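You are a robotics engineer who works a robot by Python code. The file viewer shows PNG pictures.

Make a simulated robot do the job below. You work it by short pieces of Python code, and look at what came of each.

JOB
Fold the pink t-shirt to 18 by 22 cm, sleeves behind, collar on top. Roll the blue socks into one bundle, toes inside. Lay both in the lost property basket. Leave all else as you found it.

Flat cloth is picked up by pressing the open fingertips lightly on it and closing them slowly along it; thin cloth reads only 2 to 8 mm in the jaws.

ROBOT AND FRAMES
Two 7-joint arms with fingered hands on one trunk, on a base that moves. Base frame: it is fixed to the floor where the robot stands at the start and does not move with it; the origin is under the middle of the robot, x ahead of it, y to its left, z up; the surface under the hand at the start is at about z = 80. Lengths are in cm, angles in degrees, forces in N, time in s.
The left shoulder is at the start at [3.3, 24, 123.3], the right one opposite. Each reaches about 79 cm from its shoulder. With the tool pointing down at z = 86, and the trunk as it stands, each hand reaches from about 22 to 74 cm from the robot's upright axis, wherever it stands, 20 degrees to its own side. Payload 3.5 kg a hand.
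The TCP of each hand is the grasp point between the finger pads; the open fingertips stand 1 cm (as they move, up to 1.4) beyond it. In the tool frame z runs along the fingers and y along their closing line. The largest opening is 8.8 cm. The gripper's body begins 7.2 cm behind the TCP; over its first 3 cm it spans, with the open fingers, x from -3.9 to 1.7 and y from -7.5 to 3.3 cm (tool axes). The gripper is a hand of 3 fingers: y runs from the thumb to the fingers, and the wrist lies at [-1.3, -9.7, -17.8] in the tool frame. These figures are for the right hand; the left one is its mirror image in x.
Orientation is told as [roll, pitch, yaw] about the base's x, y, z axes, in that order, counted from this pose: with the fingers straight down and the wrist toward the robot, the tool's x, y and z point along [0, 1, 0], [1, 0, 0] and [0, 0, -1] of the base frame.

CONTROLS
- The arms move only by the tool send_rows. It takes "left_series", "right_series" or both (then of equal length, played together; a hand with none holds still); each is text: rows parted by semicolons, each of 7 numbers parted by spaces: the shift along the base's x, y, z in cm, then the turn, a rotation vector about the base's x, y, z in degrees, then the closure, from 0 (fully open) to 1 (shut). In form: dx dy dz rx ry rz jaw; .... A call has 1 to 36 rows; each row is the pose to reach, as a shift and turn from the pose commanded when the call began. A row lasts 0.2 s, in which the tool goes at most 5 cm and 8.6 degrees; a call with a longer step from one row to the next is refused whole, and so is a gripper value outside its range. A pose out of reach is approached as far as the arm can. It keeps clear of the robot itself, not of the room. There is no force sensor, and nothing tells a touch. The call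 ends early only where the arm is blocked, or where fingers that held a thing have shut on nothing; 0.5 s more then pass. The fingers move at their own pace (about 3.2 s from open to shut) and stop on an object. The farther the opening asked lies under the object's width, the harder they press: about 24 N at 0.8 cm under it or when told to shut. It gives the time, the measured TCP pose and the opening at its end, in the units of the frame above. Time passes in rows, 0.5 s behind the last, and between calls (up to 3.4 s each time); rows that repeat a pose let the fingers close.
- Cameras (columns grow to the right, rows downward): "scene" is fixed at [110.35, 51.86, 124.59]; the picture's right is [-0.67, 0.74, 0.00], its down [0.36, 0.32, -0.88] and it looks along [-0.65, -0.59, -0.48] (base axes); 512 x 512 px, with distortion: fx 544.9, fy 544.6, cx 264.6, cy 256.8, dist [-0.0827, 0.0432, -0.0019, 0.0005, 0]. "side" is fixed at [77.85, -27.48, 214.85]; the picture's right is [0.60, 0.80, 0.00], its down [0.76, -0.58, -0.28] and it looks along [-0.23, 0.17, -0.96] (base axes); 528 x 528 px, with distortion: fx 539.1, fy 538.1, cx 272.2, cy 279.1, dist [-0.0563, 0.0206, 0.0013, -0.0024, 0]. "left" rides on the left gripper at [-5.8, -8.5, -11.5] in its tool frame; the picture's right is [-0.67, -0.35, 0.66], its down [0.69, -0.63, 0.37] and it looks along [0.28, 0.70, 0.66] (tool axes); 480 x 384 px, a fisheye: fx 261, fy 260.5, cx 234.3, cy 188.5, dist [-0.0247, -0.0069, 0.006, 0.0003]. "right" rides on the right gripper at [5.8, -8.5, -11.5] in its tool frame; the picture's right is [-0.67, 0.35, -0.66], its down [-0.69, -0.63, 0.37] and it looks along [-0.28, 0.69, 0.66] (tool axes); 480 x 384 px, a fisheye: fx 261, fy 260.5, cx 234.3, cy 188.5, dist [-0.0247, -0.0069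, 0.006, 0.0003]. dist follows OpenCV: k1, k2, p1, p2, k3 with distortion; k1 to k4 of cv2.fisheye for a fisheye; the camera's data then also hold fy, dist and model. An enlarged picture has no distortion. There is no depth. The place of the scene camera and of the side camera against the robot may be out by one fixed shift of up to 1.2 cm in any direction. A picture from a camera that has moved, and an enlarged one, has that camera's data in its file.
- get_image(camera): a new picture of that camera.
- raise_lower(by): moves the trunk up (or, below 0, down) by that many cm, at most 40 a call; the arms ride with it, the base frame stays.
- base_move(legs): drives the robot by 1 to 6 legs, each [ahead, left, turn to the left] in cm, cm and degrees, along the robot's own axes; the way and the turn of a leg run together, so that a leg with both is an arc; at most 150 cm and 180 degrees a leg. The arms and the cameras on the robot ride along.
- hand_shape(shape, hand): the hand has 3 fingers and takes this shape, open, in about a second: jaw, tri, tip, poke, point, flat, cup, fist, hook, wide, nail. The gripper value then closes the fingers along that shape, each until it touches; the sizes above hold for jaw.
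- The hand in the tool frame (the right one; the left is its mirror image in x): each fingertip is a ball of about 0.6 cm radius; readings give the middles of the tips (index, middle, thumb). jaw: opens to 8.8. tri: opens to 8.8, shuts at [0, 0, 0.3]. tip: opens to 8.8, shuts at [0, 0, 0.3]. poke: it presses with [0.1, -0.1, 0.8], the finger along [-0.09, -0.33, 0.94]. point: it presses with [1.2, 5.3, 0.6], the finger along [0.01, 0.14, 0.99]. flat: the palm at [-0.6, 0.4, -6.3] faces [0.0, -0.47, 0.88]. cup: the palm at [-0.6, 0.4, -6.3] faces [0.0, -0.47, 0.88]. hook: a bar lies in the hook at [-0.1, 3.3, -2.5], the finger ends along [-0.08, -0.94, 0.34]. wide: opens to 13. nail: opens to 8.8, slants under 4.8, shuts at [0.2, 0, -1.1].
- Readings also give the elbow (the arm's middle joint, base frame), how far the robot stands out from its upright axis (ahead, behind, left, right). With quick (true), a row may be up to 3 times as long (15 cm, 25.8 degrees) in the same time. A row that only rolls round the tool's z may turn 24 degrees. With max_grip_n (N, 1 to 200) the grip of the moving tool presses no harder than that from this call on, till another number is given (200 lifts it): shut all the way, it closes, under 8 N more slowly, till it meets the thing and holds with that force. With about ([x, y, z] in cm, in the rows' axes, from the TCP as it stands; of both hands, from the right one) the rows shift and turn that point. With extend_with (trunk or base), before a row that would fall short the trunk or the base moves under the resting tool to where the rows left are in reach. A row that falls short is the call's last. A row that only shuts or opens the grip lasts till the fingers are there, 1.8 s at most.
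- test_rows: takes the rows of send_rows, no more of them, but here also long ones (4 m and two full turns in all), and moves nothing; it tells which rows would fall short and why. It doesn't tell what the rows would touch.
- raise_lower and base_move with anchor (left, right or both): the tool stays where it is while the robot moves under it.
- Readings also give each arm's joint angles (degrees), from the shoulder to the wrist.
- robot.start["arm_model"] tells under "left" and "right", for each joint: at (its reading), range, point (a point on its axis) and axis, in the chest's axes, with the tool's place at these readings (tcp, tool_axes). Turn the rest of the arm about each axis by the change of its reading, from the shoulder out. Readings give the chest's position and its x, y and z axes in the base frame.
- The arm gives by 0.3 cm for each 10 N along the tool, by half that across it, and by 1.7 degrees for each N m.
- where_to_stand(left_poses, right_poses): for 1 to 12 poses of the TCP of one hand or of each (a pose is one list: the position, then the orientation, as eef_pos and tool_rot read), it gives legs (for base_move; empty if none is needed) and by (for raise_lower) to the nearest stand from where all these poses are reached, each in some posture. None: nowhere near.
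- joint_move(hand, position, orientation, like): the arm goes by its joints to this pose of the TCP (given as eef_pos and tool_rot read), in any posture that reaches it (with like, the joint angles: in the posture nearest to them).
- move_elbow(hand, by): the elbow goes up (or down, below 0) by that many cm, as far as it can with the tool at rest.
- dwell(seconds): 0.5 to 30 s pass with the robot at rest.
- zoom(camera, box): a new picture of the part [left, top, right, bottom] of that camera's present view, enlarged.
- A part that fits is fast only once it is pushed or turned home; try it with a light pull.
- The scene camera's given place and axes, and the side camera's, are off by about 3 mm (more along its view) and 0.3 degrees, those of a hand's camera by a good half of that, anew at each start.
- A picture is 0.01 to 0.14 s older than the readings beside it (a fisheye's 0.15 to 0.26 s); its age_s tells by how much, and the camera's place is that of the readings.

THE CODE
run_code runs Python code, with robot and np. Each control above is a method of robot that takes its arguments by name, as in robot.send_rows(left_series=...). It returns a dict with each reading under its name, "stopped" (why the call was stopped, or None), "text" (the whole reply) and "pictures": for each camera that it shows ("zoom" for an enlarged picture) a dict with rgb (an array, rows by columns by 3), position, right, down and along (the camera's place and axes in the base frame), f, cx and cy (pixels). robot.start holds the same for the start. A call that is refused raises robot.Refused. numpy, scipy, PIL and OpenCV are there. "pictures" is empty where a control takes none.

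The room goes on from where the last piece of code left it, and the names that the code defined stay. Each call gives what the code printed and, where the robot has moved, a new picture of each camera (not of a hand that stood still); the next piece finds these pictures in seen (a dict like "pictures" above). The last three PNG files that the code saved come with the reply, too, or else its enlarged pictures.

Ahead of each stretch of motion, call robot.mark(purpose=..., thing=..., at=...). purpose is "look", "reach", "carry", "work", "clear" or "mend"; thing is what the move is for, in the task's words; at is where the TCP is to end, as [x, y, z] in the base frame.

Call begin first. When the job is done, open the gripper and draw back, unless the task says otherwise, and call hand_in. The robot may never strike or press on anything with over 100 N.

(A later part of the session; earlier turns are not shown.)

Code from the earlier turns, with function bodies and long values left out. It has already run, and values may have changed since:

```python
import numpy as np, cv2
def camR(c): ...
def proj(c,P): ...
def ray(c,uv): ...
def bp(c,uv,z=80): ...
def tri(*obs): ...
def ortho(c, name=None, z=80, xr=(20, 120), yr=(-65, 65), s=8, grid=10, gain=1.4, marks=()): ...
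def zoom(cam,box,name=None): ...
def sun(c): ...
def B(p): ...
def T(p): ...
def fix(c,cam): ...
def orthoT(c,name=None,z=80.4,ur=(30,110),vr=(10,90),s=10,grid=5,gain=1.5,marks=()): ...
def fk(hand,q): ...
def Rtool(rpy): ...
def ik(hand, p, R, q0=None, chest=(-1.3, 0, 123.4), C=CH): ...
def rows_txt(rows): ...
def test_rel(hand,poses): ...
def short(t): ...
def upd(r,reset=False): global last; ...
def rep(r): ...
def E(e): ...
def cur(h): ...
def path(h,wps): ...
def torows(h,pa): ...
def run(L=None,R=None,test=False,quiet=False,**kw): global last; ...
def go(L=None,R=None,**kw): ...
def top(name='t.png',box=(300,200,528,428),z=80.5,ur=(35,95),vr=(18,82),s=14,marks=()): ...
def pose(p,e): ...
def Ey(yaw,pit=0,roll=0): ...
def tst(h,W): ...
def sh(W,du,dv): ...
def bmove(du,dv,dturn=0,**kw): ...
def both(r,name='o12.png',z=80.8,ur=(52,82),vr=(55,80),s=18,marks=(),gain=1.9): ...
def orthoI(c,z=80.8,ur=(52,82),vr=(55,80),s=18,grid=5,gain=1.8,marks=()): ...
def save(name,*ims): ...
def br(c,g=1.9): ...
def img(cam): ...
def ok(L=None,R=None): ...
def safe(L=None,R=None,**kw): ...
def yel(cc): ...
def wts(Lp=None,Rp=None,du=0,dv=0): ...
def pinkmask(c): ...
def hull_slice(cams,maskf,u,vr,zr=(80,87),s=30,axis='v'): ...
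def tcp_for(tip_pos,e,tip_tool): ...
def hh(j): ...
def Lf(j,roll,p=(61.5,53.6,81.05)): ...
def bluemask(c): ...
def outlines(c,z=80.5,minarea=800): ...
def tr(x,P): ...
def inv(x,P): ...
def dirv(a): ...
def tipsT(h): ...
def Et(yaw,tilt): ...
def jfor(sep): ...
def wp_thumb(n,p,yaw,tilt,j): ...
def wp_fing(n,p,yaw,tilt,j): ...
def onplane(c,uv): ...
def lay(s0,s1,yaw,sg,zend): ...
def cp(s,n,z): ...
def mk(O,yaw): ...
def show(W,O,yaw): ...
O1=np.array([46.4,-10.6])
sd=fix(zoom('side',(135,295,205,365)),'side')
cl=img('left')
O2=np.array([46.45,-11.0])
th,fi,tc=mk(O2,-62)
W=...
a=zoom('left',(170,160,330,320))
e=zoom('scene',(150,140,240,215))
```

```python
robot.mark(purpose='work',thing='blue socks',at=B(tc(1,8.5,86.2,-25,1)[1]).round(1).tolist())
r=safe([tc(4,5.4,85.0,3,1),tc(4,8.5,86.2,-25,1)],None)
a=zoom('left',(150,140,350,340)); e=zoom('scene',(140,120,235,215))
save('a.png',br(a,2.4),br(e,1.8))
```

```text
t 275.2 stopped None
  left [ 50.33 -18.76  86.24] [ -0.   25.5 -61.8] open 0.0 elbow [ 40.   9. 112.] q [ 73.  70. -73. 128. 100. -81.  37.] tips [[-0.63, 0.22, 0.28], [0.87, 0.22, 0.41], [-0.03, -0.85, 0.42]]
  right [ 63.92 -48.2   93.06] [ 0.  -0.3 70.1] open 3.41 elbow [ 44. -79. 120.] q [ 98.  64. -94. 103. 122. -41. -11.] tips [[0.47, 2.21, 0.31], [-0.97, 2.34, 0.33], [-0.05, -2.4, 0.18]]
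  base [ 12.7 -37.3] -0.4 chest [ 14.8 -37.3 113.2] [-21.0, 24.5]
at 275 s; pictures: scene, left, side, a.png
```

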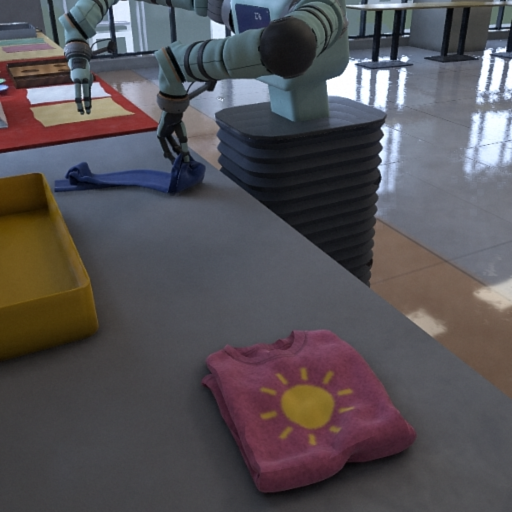

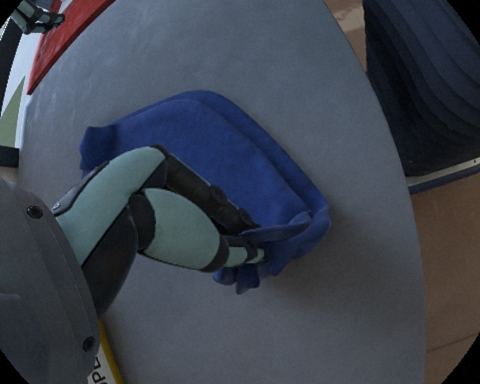

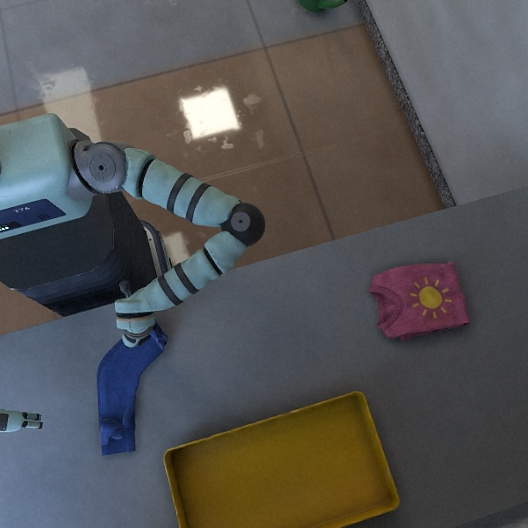

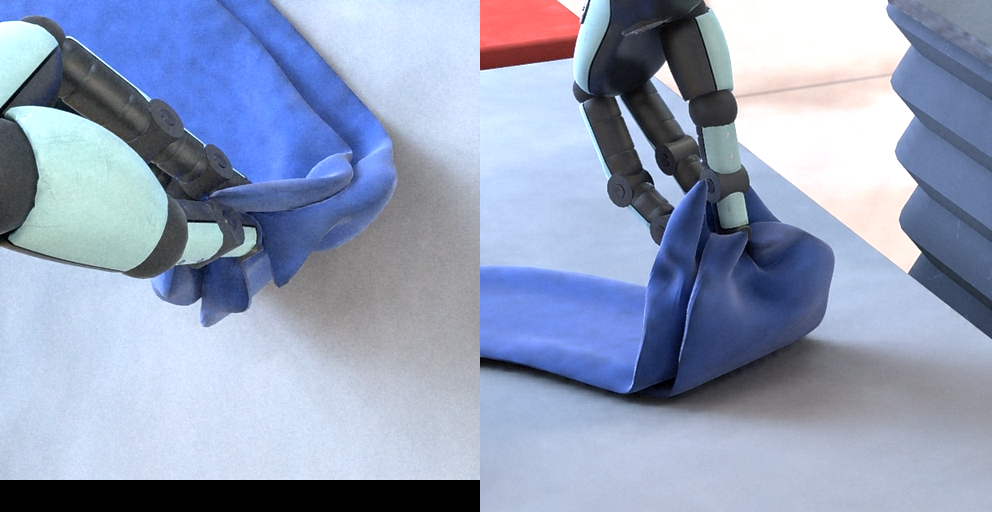

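```python
W=[tc(3,11.8,85.8,-45,1),tc(3,14.0,83.9,-60,1)]
robot.mark(purpose='work',thing='blue socks',at=B(W[-1][1]).round(1).tolist())
r=safe(W,None)
a=zoom('left',(150,140,350,340)); e=zoom('scene',(120,120,215,215)); cr=zoom('right',(70,10,230,150))
save('a.png',br(a,2.4),br(e,1.8),br(cr,2))
```

```text
t 277.0 stopped None
  left [ 52.98 -23.71  83.95] [  0.3  60.2 -61.7] open 0.0 elbow [ 50.  -7. 112.] q [  92.   37.  -94.   94.  128. -110.   50.] tips [[-0.63, 0.22, 0.28], [0.87, 0.22, 0.41], [-0.03, -0.85, 0.42]]
  right [ 63.95 -48.28  93.04] [ 0.  -0.3 70.1] open 3.41 elbow [ 44. -79. 120.] q [ 98.  64. -94. 103. 122. -41. -11.] tips [[0.47, 2.21, 0.31], [-0.97, 2.34, 0.33], [-0.05, -2.4, 0.18]]
  base [ 12.7 -37.3] -0.4 chest [ 14.9 -37.4 113.2] [-21.0, 24.5]
at 277 s; pictures: scene, left, side, a.png
```

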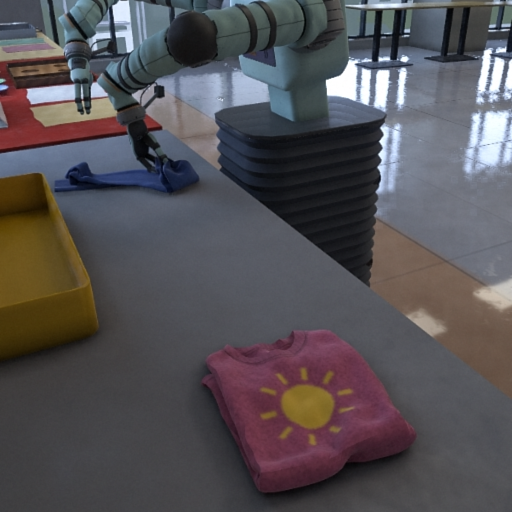

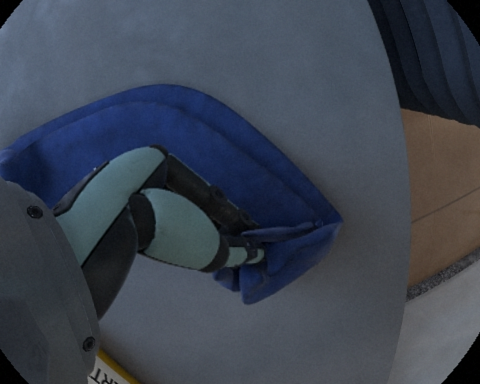

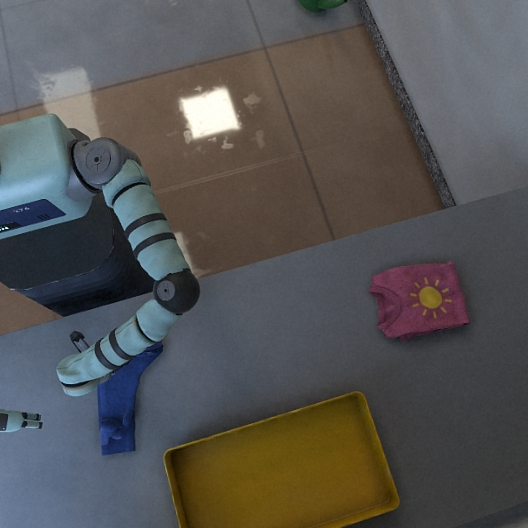

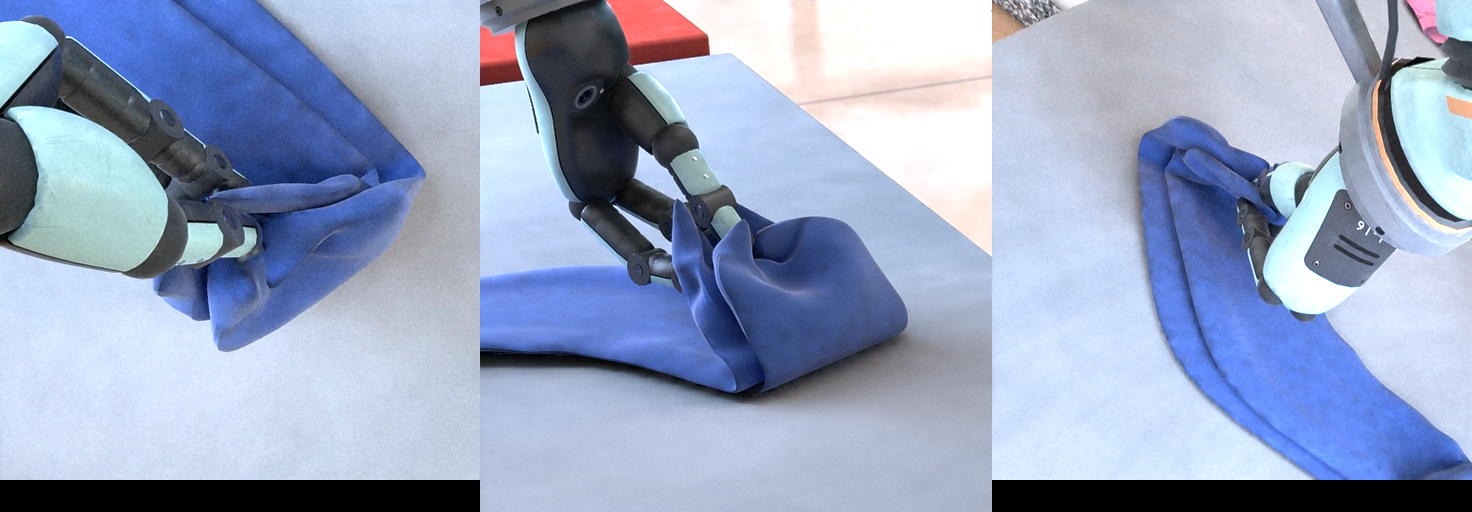

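```python
e=fix(e,'scene')
def sw(P,O=None,yaw=-62):
    O=O2 if O is None else O; d=dirv(yaw); P=np.array(P); return np.array([(P[:2]-O)@d,(P[:2]-O)@np.array([-d[1],d[0]]),P[2]]).round(1)
for nm,uv in [('inner',(762-480,391)),('outer',(905-480,328))]:
    P=T(bp(e,uv,80.5)); print(nm,P.round(1),sw(P))
P=T(bp(a,(424,178),80.6)); print('outer by left',P.round(1),sw(P))
P,er=tri((a,(424,178)),(e,(905-480,328))); print(T(P).round(1),sw(T(P)),er)
P,er=tri((a,(222,349)),(e,(722-480,262))); print(T(P).round(1),sw(T(P)),er)
c=top('t.png',box=(75,320,185,430),z=81.2,ur=(42,68),vr=(-38,-10),s=22)
```

```text
inner [ 53.2 -17.7  80.5] [ 9.1  2.8 80.5]
outer [ 45.5 -21.7  80.5] [ 9.  -5.9 80.5]
outer by left [ 46.3 -20.4  80.6] [ 8.2 -4.5 80.6]
[ 46.2 -20.5  80.9] [ 8.2 -4.7 80.9] [0.24, 0.24]
[ 54.  -19.8  85.4] [11.3  2.6 85.4] [0.29, 0.29]
at 277 s; pictures: t.png
```

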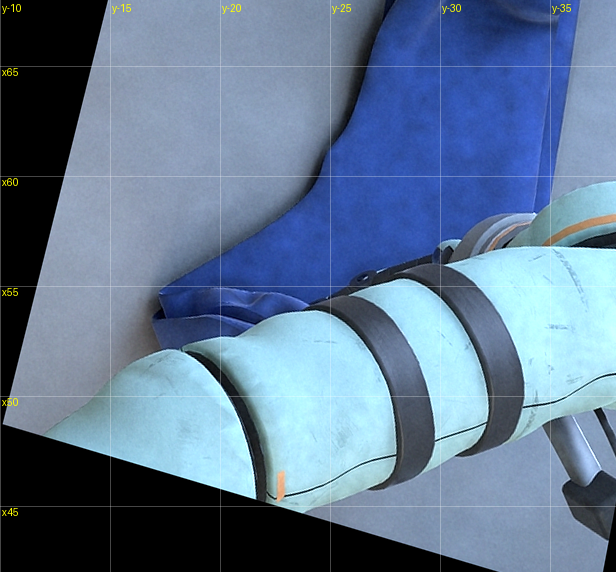

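```python
def mk2(O,yaw):
    th_,_,_=mk(O,yaw)
    def w2(n,t,f):
        dv=np.array(f,float)-np.array(t,float); L=np.linalg.norm(dv); sep=np.sqrt(max(L*L-0.16**2,1.2**2))
        tilt=np.degrees(np.arctan2(dv[1],dv[0])+np.arctan2(0.16,sep))
        return th_(n,t[0],t[1],tilt,jfor(sep))
    return w2
w2=mk2(O2,-62)
W=[tc(2,16.0,83.0,-58,1),w2(4,(15.3,84.0),(17.8,82.5)),w2(4,(14.6,83.2),(19.6,82.8)),w2(2,(14.2,86.3),(19.8,86.6)),w2(4,(7.0,85.5),(12.5,88.0))]
show(W,O2,-62)
robot.mark(purpose='work',thing='blue socks',at=B(W[-1][1]).round(1).tolist())
go(W,None,test=True)
r=safe(W,None)
a=zoom('left',(150,130,370,340)); e=fix(zoom('scene',(130,135,215,210)),'scene'); cr=zoom('right',(70,10,230,150))
save('a.png',br(a,2.4),br(e,1.8),br(cr,2))
```

```text
2 tcp (16.0, 83.0) thumb (15.5, 83.4) fing (16.0, 82.3) j 1
4 tcp (16.7, 83.5) thumb (15.3, 84.0) fing (17.8, 82.5) j 0.8
4 tcp (17.1, 83.3) thumb (14.6, 83.2) fing (19.6, 82.8) j 0.56
2 tcp (17.0, 86.7) thumb (14.2, 86.3) fing (19.8, 86.6) j 0.5
4 tcp (9.6, 87.0) thumb (7.0, 85.5) fing (12.5, 88.0) j 0.45
left rows 16 max step 2.82 7.5
every row is in reach
t 280.8 stopped None
  left [ 50.86 -19.67  86.99] [ -0.2 -25.8 -61.7] open 4.86 elbow [ 27.  16. 111.] q [ 31.  88. -52. 132. 110.  -8. -41.] tips [[-0.49, 3.0, 0.44], [1.02, 3.0, 0.24], [0.08, -3.12, 0.34]]
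  right [ 63.93 -48.18  93.03] [ 0.  -0.3 70.1] open 3.41 elbow [ 44. -79. 120.] q [ 98.  64. -94. 103. 123. -42. -12.] tips [[0.47, 2.21, 0.31], [-0.97, 2.34, 0.33], [-0.05, -2.4, 0.18]]
  base [ 12.7 -37.3] -0.4 chest [ 14.7 -37.3 113.2] [-21.0, 24.5]
at 281 s; pictures: scene, left, side, a.png
```

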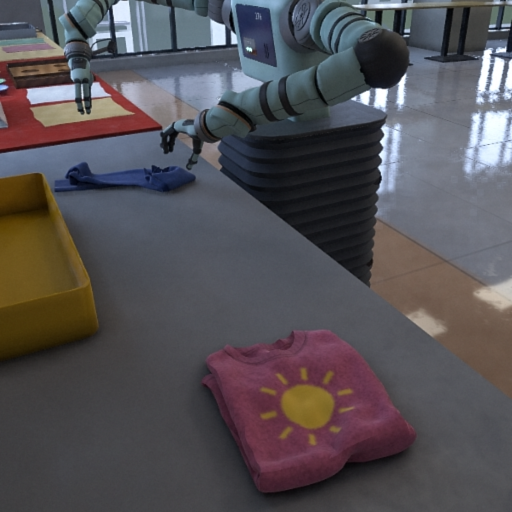

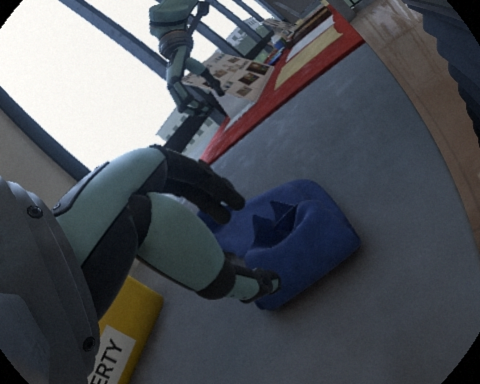

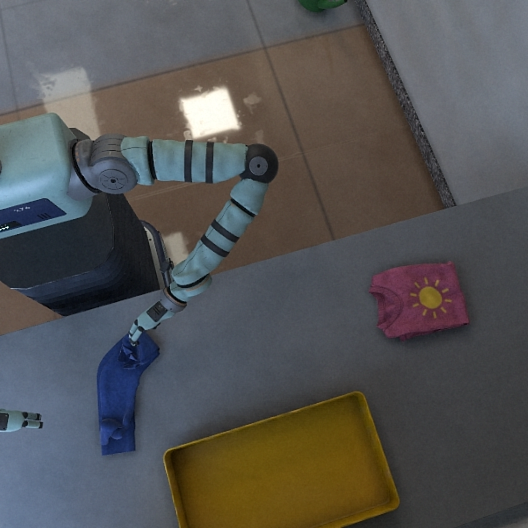

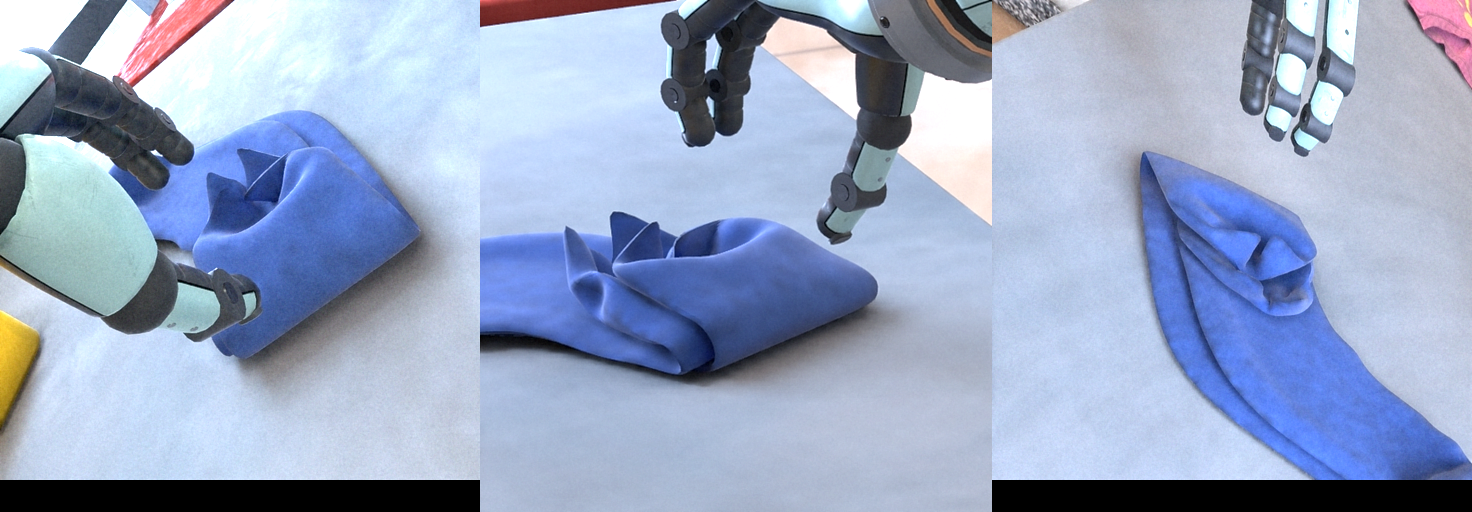

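```python
for nm,o in [('outer corner',((a,(418,235)),(e,(876-480,290)),(cr,(1145-992,153)))),('inner corner',((a,(238,357)),(e,(713-480,365)))),('A tip outer',((a,(238,150)),(e,(611-480,213)))),('A tip inner',((a,(208,173)),(e,(567-480,227)))),('B tip outer',((a,(283,158)),(e,(657-480,222))))]:
    P,er=tri(*o); print(nm,T(P).round(1),sw(T(P)),er)
c=top('t.png',box=(75,320,185,430),z=81.5,ur=(42,68),vr=(-38,-10),s=22)
```

```text
outer corner [ 46.4 -21.4  81.1] [ 9.2 -4.9 81.1] [0.27, 0.27, 0.24]
inner corner [ 54.  -17.7  81.1] [ 9.4  3.5 81.1] [0.04, 0.04]
A tip outer [ 54.4 -27.3  83.7] [18.2 -0.6 83.7] [0.2, 0.2]
A tip inner [ 56.4 -26.5  83.7] [18.4  1.5 83.7] [0.15, 0.15]
B tip outer [ 52.6 -27.   82.7] [17.  -2.1 82.7] [0.64, 0.64]
at 281 s; pictures: t.png
```

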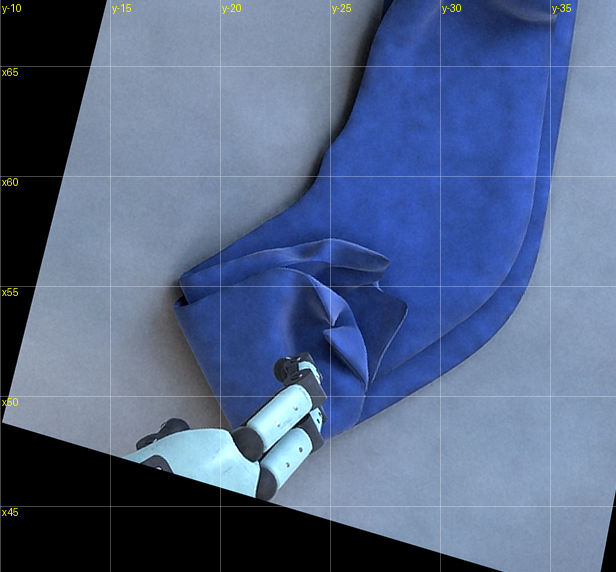

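```python
O3=np.array([50.3,-19.55]); th,fi,tc=mk(O3,-65); w2=mk2(O3,-65)
Wp=[w2(3,(-1.6,81.6),(4.2,85.0)),w2(2,(-1.0,80.55),(4.4,83.6)),w2(4,(1.0,80.55),(4.3,82.7)),w2(3,(2.2,80.8),(4.2,82.1)),th(3,2.9,81.5,31,1.0),(2,None,None,None)]
show(Wp,O3,-65)
Wt=[(4,(52.5,-24.1,84.6),Et(-60,3),1),(4,(54.6,-26.6,85.9),Et(-48,-25),1),(4,(58.0,-28.8,84.6),Et(-34,-54),1)]
go(Wp+Wt,None,test=True)
robot.mark(purpose='reach',thing='blue socks',at=B(Wp[4][1]).round(1).tolist())
r=safe(Wp,None)
a=zoom('left',(170,150,350,330)); e=fix(zoom('scene',(130,135,215,210)),'scene'); cr=zoom('right',(70,10,230,150))
save('a.png',br(a,2.4),br(e,1.8),br(cr,2))
```

```text
3 tcp (1.2, 83.5) thumb (-1.6, 81.6) fing (4.2, 85.0) j 0.37
2 tcp (1.6, 82.3) thumb (-1.0, 80.5) fing (4.4, 83.6) j 0.43
4 tcp (2.5, 81.9) thumb (1.0, 80.5) fing (4.3, 82.7) j 0.69
3 tcp (3.0, 81.7) thumb (2.2, 80.8) fing (4.2, 82.1) j 0.87
3 tcp (3.3, 82.0) thumb (2.9, 81.5) fing (4.0, 82.0) j 1.0
left rows 29 max step 1.46 8.0
every row is in reach
t 284.4 stopped None
  left [ 51.65 -22.75  82.04] [  0.1 -30.9 -65. ] open 0.99 elbow [ 27.  14. 102.] q [ 22.  71. -44. 122. 116. -16. -57.] tips [[-0.57, 0.92, 0.28], [0.93, 0.85, 0.08], [-0.15, -0.73, 0.15]]
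  right [ 63.94 -48.19  93.03] [ 0.  -0.3 70.1] open 3.41 elbow [ 44. -79. 120.] q [ 98.  64. -94. 103. 123. -42. -12.] tips [[0.47, 2.21, 0.31], [-0.97, 2.34, 0.33], [-0.05, -2.4, 0.18]]
  base [ 12.7 -37.3] -0.4 chest [ 14.8 -37.3 113.2] [-21.0, 24.5]
at 285 s; pictures: scene, left, side, a.png
```

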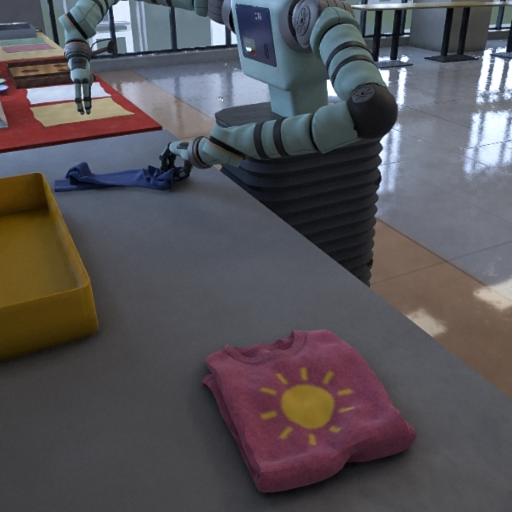

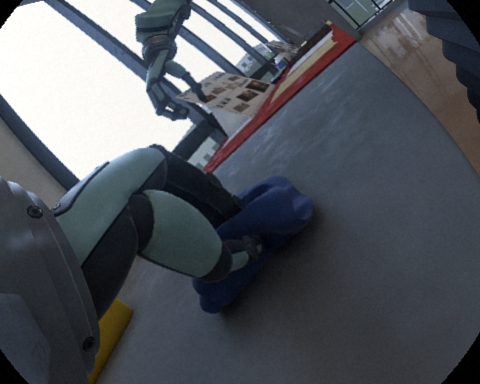

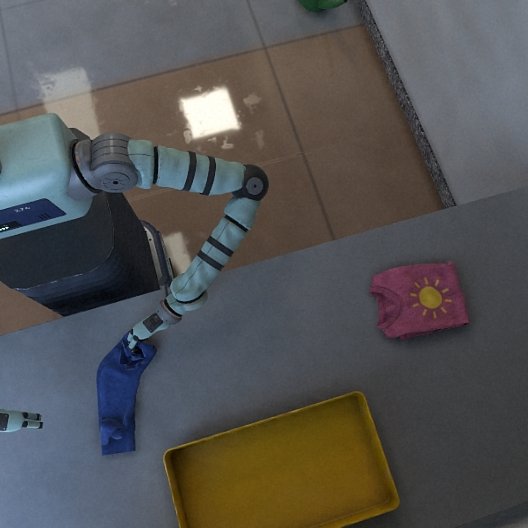

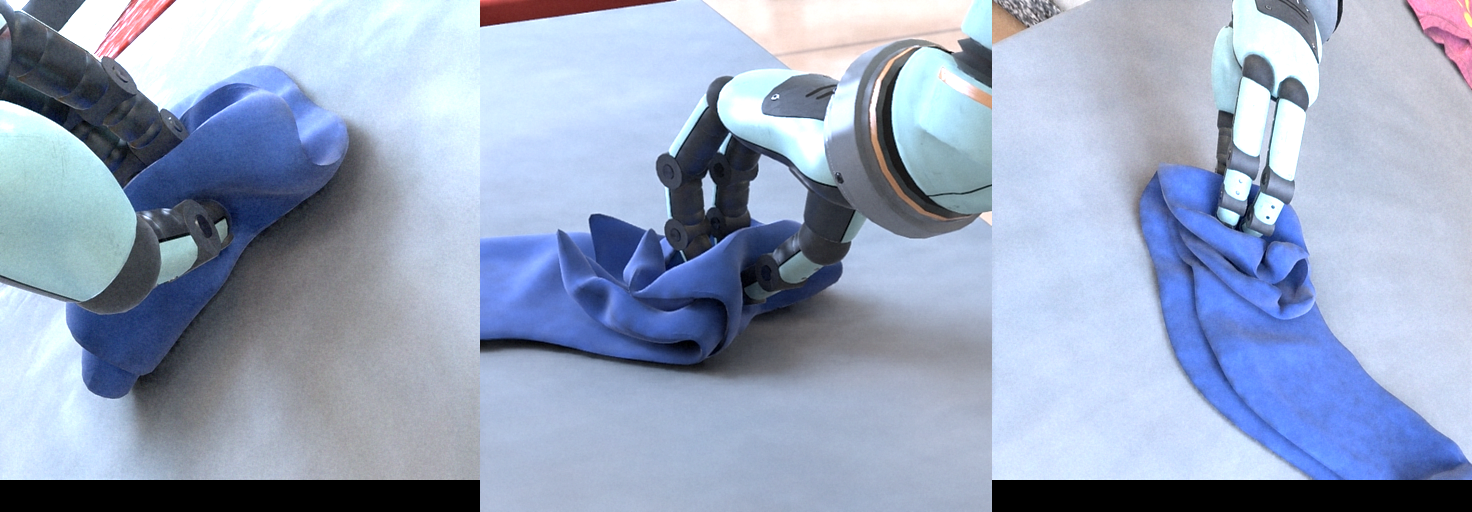

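```python
robot.mark(purpose='work',thing='blue socks',at=B(Wt[-1][1]).round(1).tolist())
r=safe(Wt[:2]+[(2,(56.4,-27.8,85.6),Et(-41,-40),1)],None)
a=zoom('left',(150,140,350,340)); e=fix(zoom('scene',(110,125,200,205)),'scene'); cr=zoom('right',(70,30,230,170))
save('a.png',br(a,2.4),br(e,1.8),br(cr,2))
```

```text
t 287.2 stopped None
  left [ 56.34 -28.08  85.72] [  0.2  40.2 -40.7] open 0.83 elbow [ 49.  -4. 110.] q [  83.   42.  -76.   98.  115. -103.   64.] tips [[-0.38, 0.76, 0.2], [0.86, 0.73, 0.16], [-0.05, -0.78, 0.1]]
  right [ 63.93 -48.26  93.05] [ 0.  -0.3 70.1] open 3.41 elbow [ 44. -79. 120.] q [ 98.  64. -94. 103. 122. -41. -11.] tips [[0.47, 2.21, 0.31], [-0.97, 2.34, 0.33], [-0.05, -2.4, 0.18]]
  base [ 12.7 -37.3] -0.4 chest [ 14.9 -37.4 113.2] [-21.0, 24.5]
at 288 s; pictures: scene, left, side, a.png
```

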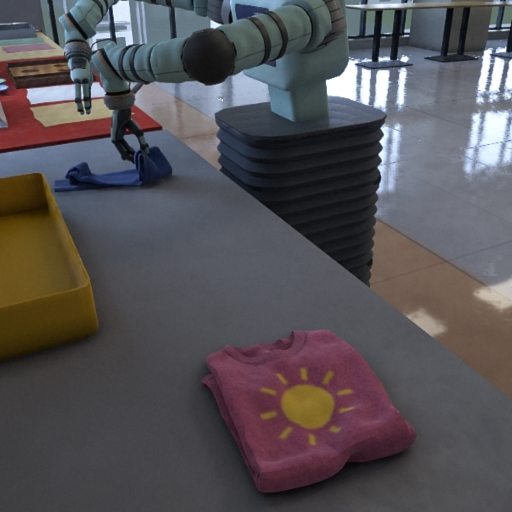

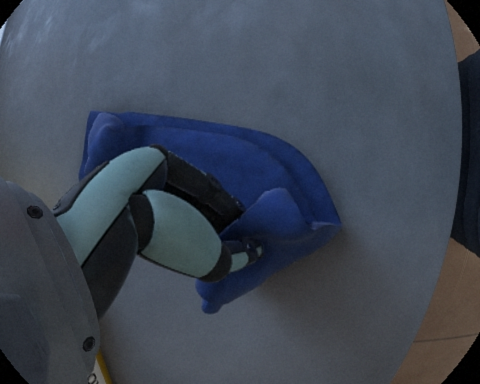

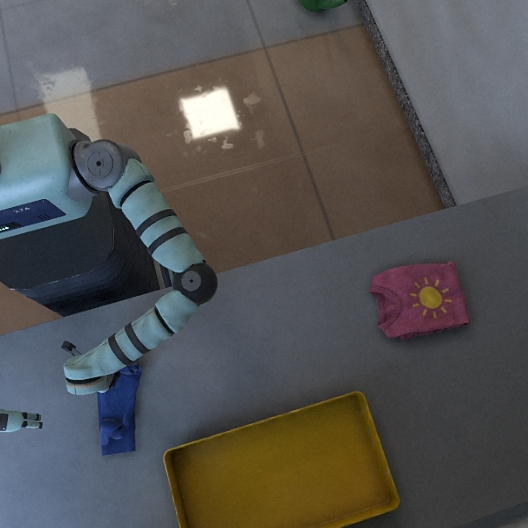

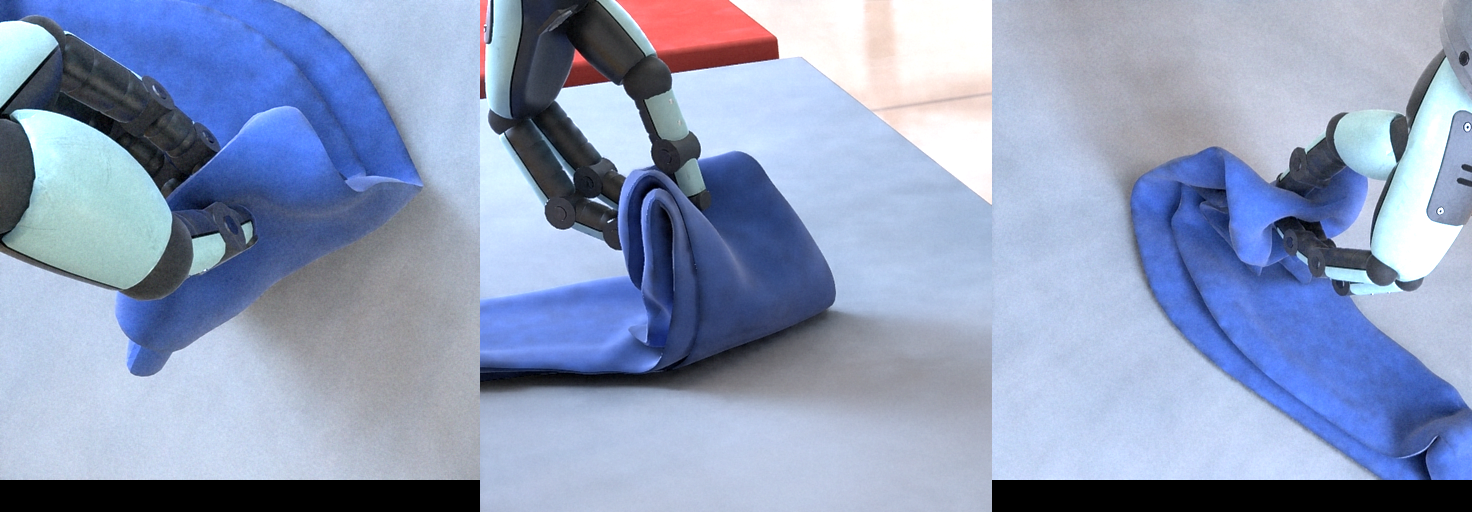

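```python
P,er=tri((a,(421,185)),(e,(834-480,300)),(cr,(1133-992,195))); print('outer',T(P).round(1),er)
print('inner',T(bp(e,(688-480,362),80.5)).round(1), T(bp(e,(660-480,368),80.8)).round(1))
cl=img('left'); orthoT(cl,'l.png',z=81,ur=(45,80),vr=(-42,-14),s=18,gain=2.2)
c=top('t.png',box=(60,340,190,470),z=81.3,ur=(45,80),vr=(-42,-14),s=18)
```

```text
outer [ 49.8 -28.3  80.8] [0.36, 0.33, 0.26]
inner [ 56.6 -25.5  80.5] [ 58.  -24.6  80.8]
at 288 s; pictures: l.png, t.png
```

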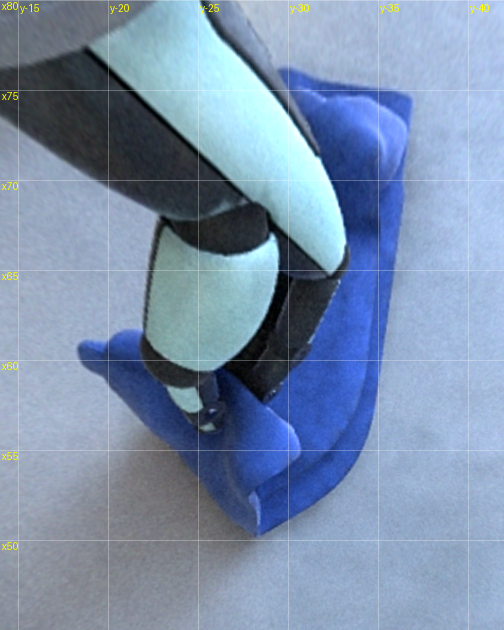

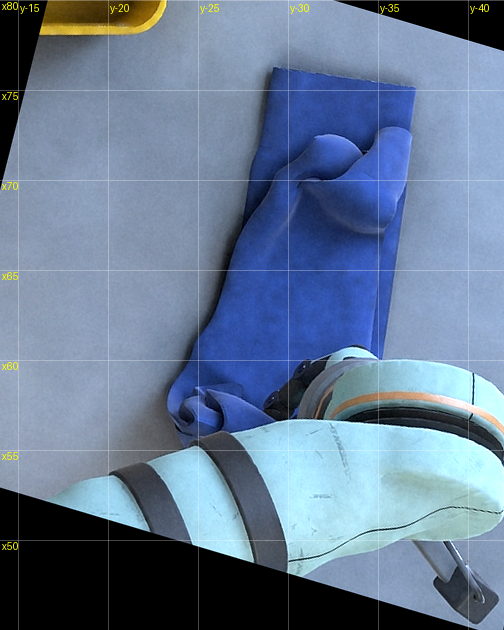

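```python
O4=np.array([58.8,-29.6]); w4=mk2(O4,-30)
O5=np.array([53.8,-26.1]); w5=mk2(O5,-48)
W=[(3,(58.8,-29.6,84.0),Et(-30,-54),1),w4(4,(-0.6,84.8),(2.2,82.9)),w4(4,(-1.2,84.0),(4.4,83.0)),w4(2,(-1.6,87.2),(4.4,87.2)),w5(5,(-2.2,85.5),(4.5,88.8))]
robot.mark(purpose='work',thing='blue socks',at=B(W[-1][1]).round(1).tolist())
go(W,None,test=True)
r=safe(W,None)
a=zoom('left',(150,130,370,340)); e=fix(zoom('scene',(100,135,190,205)),'scene'); cr=zoom('right',(70,30,230,170))
save('a.png',br(a,2.4),br(e,1.8),br(cr,2))
c=top('t.png',box=(60,340,190,470),z=82,ur=(45,80),vr=(-42,-14),s=18)
```

```text
left rows 18 max step 2.02 6.3
every row is in reach
t 292.4 stopped None
  left [ 54.35 -27.09  87.45] [  0.2 -27.2 -48.1] open 6.55 elbow [ 33.  12. 104.] q [ 40.  70. -56. 135.  22. -35.  63.] tips [[-0.47, 3.68, 0.41], [0.9, 3.73, 0.34], [0.01, -3.76, 0.39]]
  right [ 63.92 -48.19  93.05] [ 0.  -0.3 70.1] open 3.41 elbow [ 44. -79. 120.] q [ 98.  64. -94. 103. 123. -42. -12.] tips [[0.47, 2.21, 0.31], [-0.97, 2.34, 0.33], [-0.05, -2.4, 0.18]]
  base [ 12.7 -37.3] -0.4 chest [ 14.7 -37.3 113.2] [-21.0, 24.5]
at 292 s; pictures: scene, left, side, a.png, t.png
```

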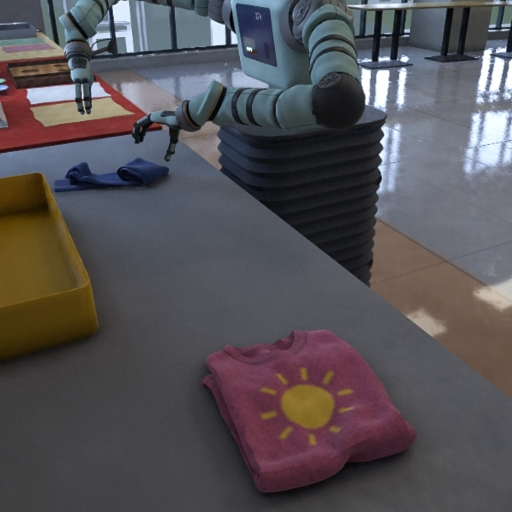

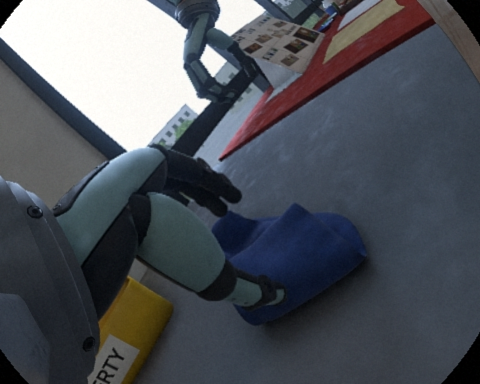

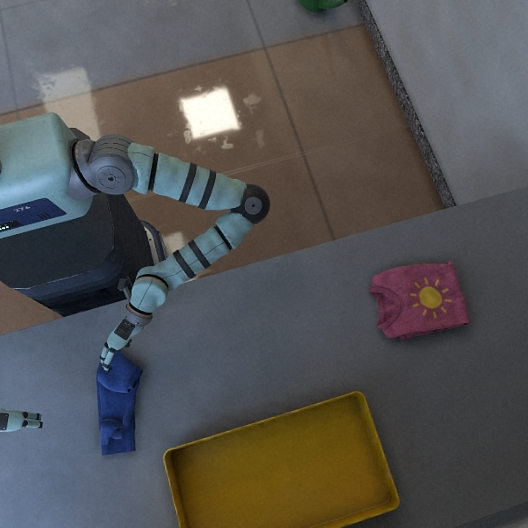

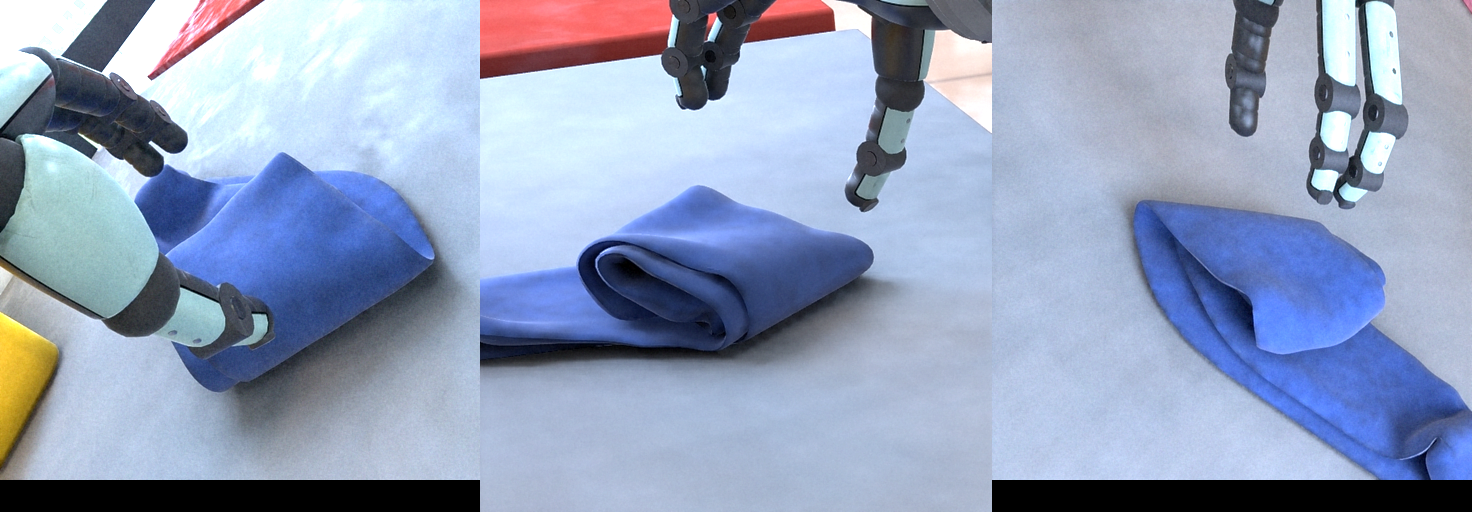

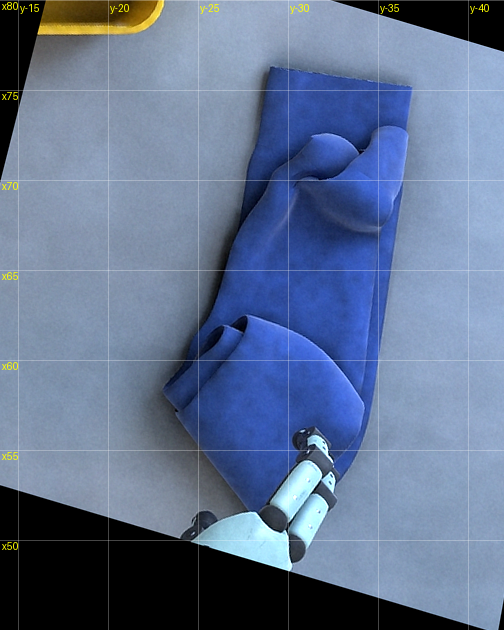

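```python
robot.mark(purpose='reach',thing='blue socks',at=B([55.5,-28.5,82]).round(1).tolist())
r=bmove(2.3,-13,anchor='left')
P,er=tri((a,(433,258)),(e,(872-480,258)),(cr,(1139-992,207))); print('outer',T(P).round(1),er)
P,er=tri((a,(222,390)),(e,(728-480,343))); print('inner',T(P).round(1),er)
P,er=tri((a,(283,153)),(e,(698-480,186))); print('front outer',T(P).round(1),er)
O5=np.array([54.05,-25.75]); w5=mk2(O5,-54); th,fi,tc=mk(O5,-54)
Wp=[w5(3,(-1.8,81.7),(4.8,85.6)),w5(2,(-1.1,80.55),(5.0,84.2)),w5(4,(1.1,80.55),(4.9,83.0)),w5(3,(2.4,80.8),(4.7,82.3)),th(3,3.2,81.5,31,1.0),(2,None,None,None)]
Wt=[(4,(57.6,-29.9,85.0),Et(-46,3),1),(4,(60.7,-31.2,86.7),Et(-29,-22),1),(3,(64.0,-31.8,86.4),Et(-15,-38),1),(3,(66.6,-32.0,85.0),Et(-6,-50),1)]
go(Wp+Wt,None,test=True)
```

```text
t 295.7 stopped None
  left [ 54.44 -27.32  87.45] [ -0.1 -27.2 -48. ] open 6.58 elbow [ 25.   3. 112.] q [ 10.  92. -33. 132.   9.  -2.  61.] tips [[-0.47, 3.68, 0.41], [0.9, 3.73, 0.34], [0.01, -3.76, 0.39]]
  right [ 66.2  -61.42  93.04] [-0.  -0.2 70. ] open 3.41 elbow [ 46. -92. 120.] q [ 98.  64. -94. 103. 123. -42. -12.] tips [[0.47, 2.21, 0.31], [-0.97, 2.34, 0.33], [-0.05, -2.4, 0.18]]
  base [ 14.8 -50.7] -0.4 chest [ 17.  -50.5 113.2] [-21.0, 24.4]
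outer [ 50.2 -29.2  81.2] [0.15, 0.27, 0.23]
inner [ 57.9 -23.3  81.1] [0.02, 0.02]
front outer [ 56.  -32.7  84.2] [0.19, 0.19]
left rows 31 max step 1.45 7.5
every row is in reach
at 296 s; pictures: scene, right, side
```

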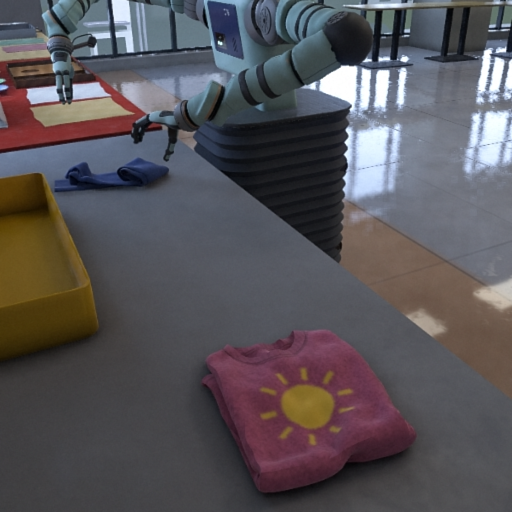

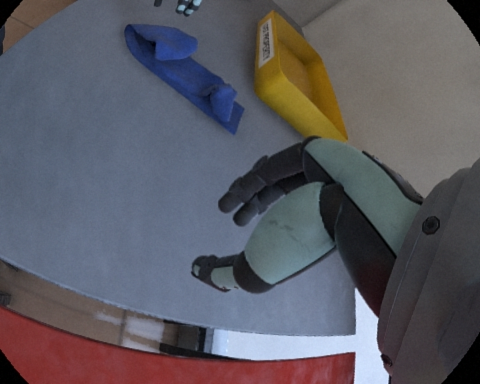

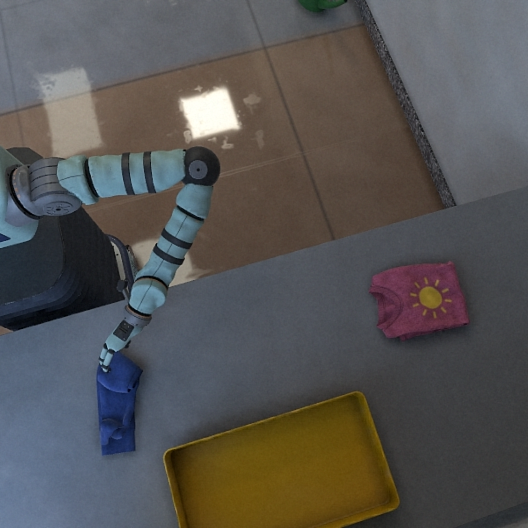

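```python
O5=np.array([54.05,-26.2]); w5=mk2(O5,-53); th,fi,tc=mk(O5,-53)
Wp=[w5(3,(-1.8,81.7),(4.8,85.6)),w5(2,(-1.1,80.55),(5.0,84.2)),w5(4,(1.1,80.55),(4.9,83.0)),w5(3,(2.4,80.8),(4.7,82.3)),th(3,3.2,81.5,31,1.0),(2,None,None,None)]
robot.mark(purpose='reach',thing='blue socks',at=B(Wp[4][1]).round(1).tolist())
r=safe(Wp,None)
a0=zoom('left',(170,150,350,330))
if r['left_opening']>0.6:
    Wt=[(4,(57.6,-30.1,85.0),Et(-45,3),1),(4,(60.7,-31.3,86.7),Et(-29,-22),1),(2,(62.9,-31.6,86.6),Et(-20,-34),1)]
    robot.mark(purpose='work',thing='blue socks',at=B([66.6,-32,85]).round(1).tolist())
    r=safe(Wt,None)
a=zoom('left',(150,140,350,340)); e=fix(zoom('scene',(70,125,170,205)),'scene'); cr=zoom('right',(110,0,250,140))
save('a.png',br(a0,2.4),br(a,2.4)); save('b.png',br(e,1.8),br(cr,2))
```

```text
t 299.4 stopped None
  left [ 56.15 -29.08  82.04] [  0.1 -30.9 -53.2] open 1.09 elbow [ 27.   2. 106.] q [ 18.  80. -46. 120.   1.   7.  54.] tips [[-0.43, 0.95, 0.28], [0.92, 1.08, 0.27], [0.04, -1.0, 0.2]]
  right [ 66.22 -61.44  93.04] [ 0.  -0.3 70. ] open 3.41 elbow [ 46. -92. 120.] q [ 98.  64. -94. 103. 123. -42. -12.] tips [[0.47, 2.21, 0.31], [-0.97, 2.34, 0.33], [-0.05, -2.4, 0.18]]
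  base [ 14.8 -50.7] -0.4 chest [ 17.  -50.5 113.2] [-21.0, 24.4]
t 302.5 stopped None
  left [ 62.85 -31.66  86.66] [ -0.3  33.9 -20. ] open 0.88 elbow [ 49. -13. 123.] q [ 110.   57. -117.   99.  121.  -61.   52.] tips [[-0.67, 0.94, 0.26], [0.97, 0.96, 0.29], [-0.11, -1.06, 0.19]]
  right [ 66.19 -61.48  93.07] [ 0.  -0.3 70. ] open 3.41 elbow [ 46. -92. 120.] q [ 99.  64. -94. 103. 122. -41. -11.] tips [[0.47, 2.21, 0.31], [-0.97, 2.34, 0.33], [-0.05, -2.4, 0.18]]
  base [ 14.8 -50.7] -0.4 chest [ 17.2 -50.5 113.1] [-21.0, 24.4]
at 303 s; pictures: scene, left, side, a.png, b.png
```

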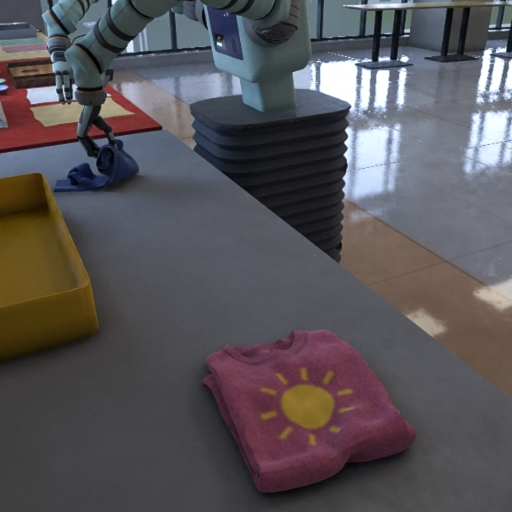

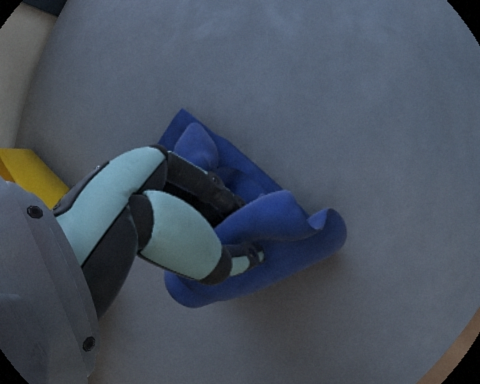

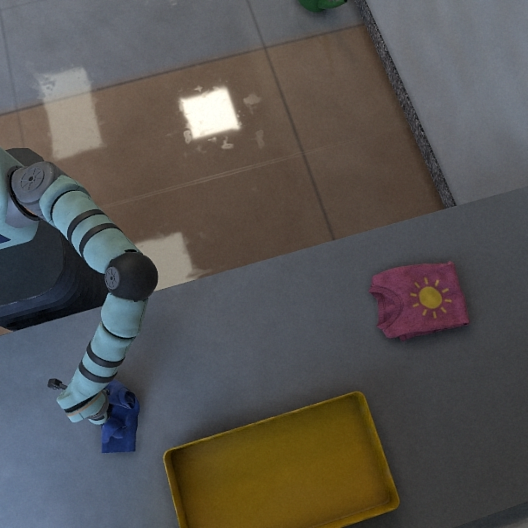

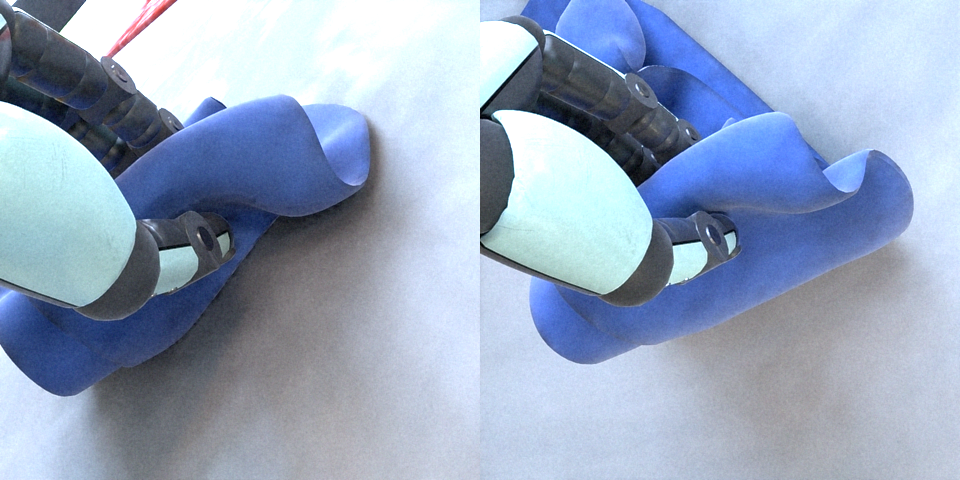

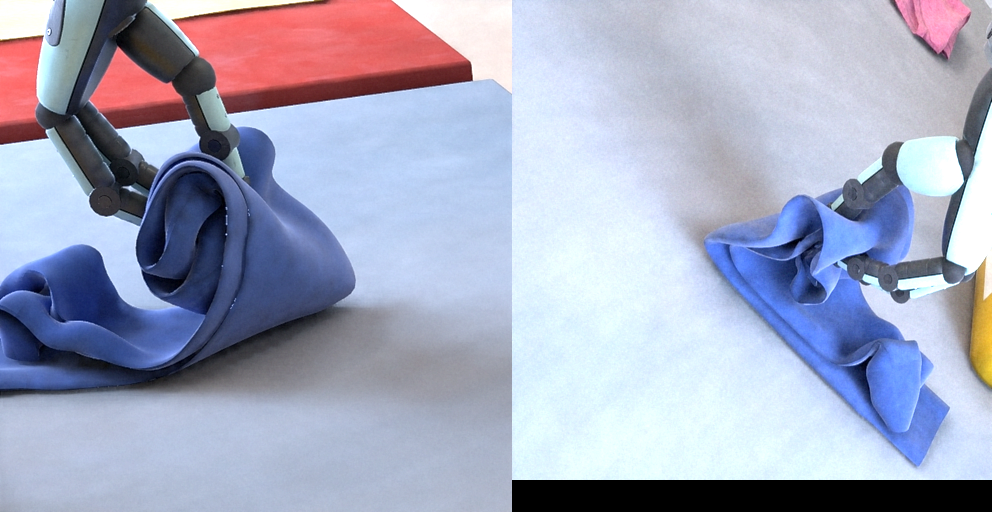

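```python
P,er=tri((a,(913-480,205)),(e,(355,288)),(cr,(707-512,243))); print('outer',T(P).round(1),er)
print('inner',T(bp(e,(165,375),80.5)).round(1))
c=top('t.png',box=(60,350,180,470),z=81.5,ur=(50,80),vr=(-42,-18),s=20)
cl=img('left'); orthoT(cl,'l.png',z=81.2,ur=(50,80),vr=(-42,-18),s=20,gain=2.2)
```

```text
outer [ 56.6 -33.3  81. ] [0.48, 0.5, 0.26]
inner [ 66.2 -27.3  80.5]
at 303 s; pictures: t.png, l.png
```

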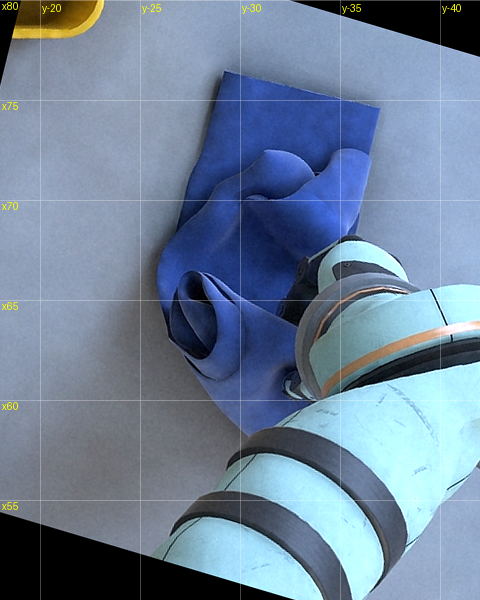

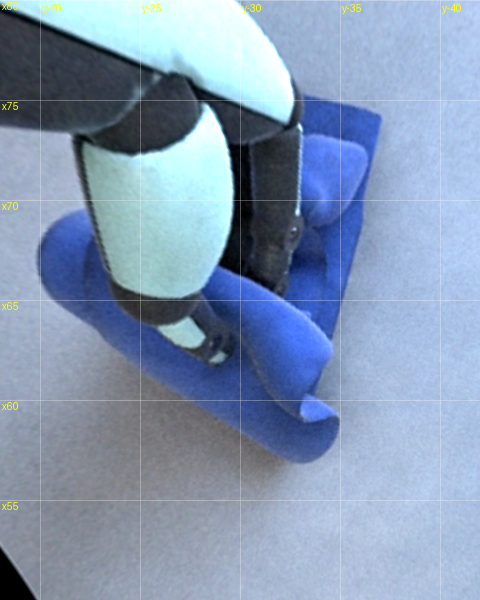

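```python
O6=np.array([66.0,-32.0]); w6=mk2(O6,-4)
O7=np.array([59.0,-30.0]); w7=mk2(O7,-32)
W=[(3,(66.0,-32.0,85.0),Et(-2,-50),1),w6(4,(-0.6,85.9),(2.5,83.6)),w6(4,(-1.2,85.0),(5.0,83.6)),w6(2,(-1.6,88.4),(5.0,88.0)),w7(5,(-2.5,86.5),(5.0,89.6))]
robot.mark(purpose='work',thing='blue socks',at=B(W[-1][1]).round(1).tolist())
go(W,None,test=True)
```

```text
left rows 18 max step 2.47 8.0
every row is in reach
at 303 s; pictures: scene, side
```

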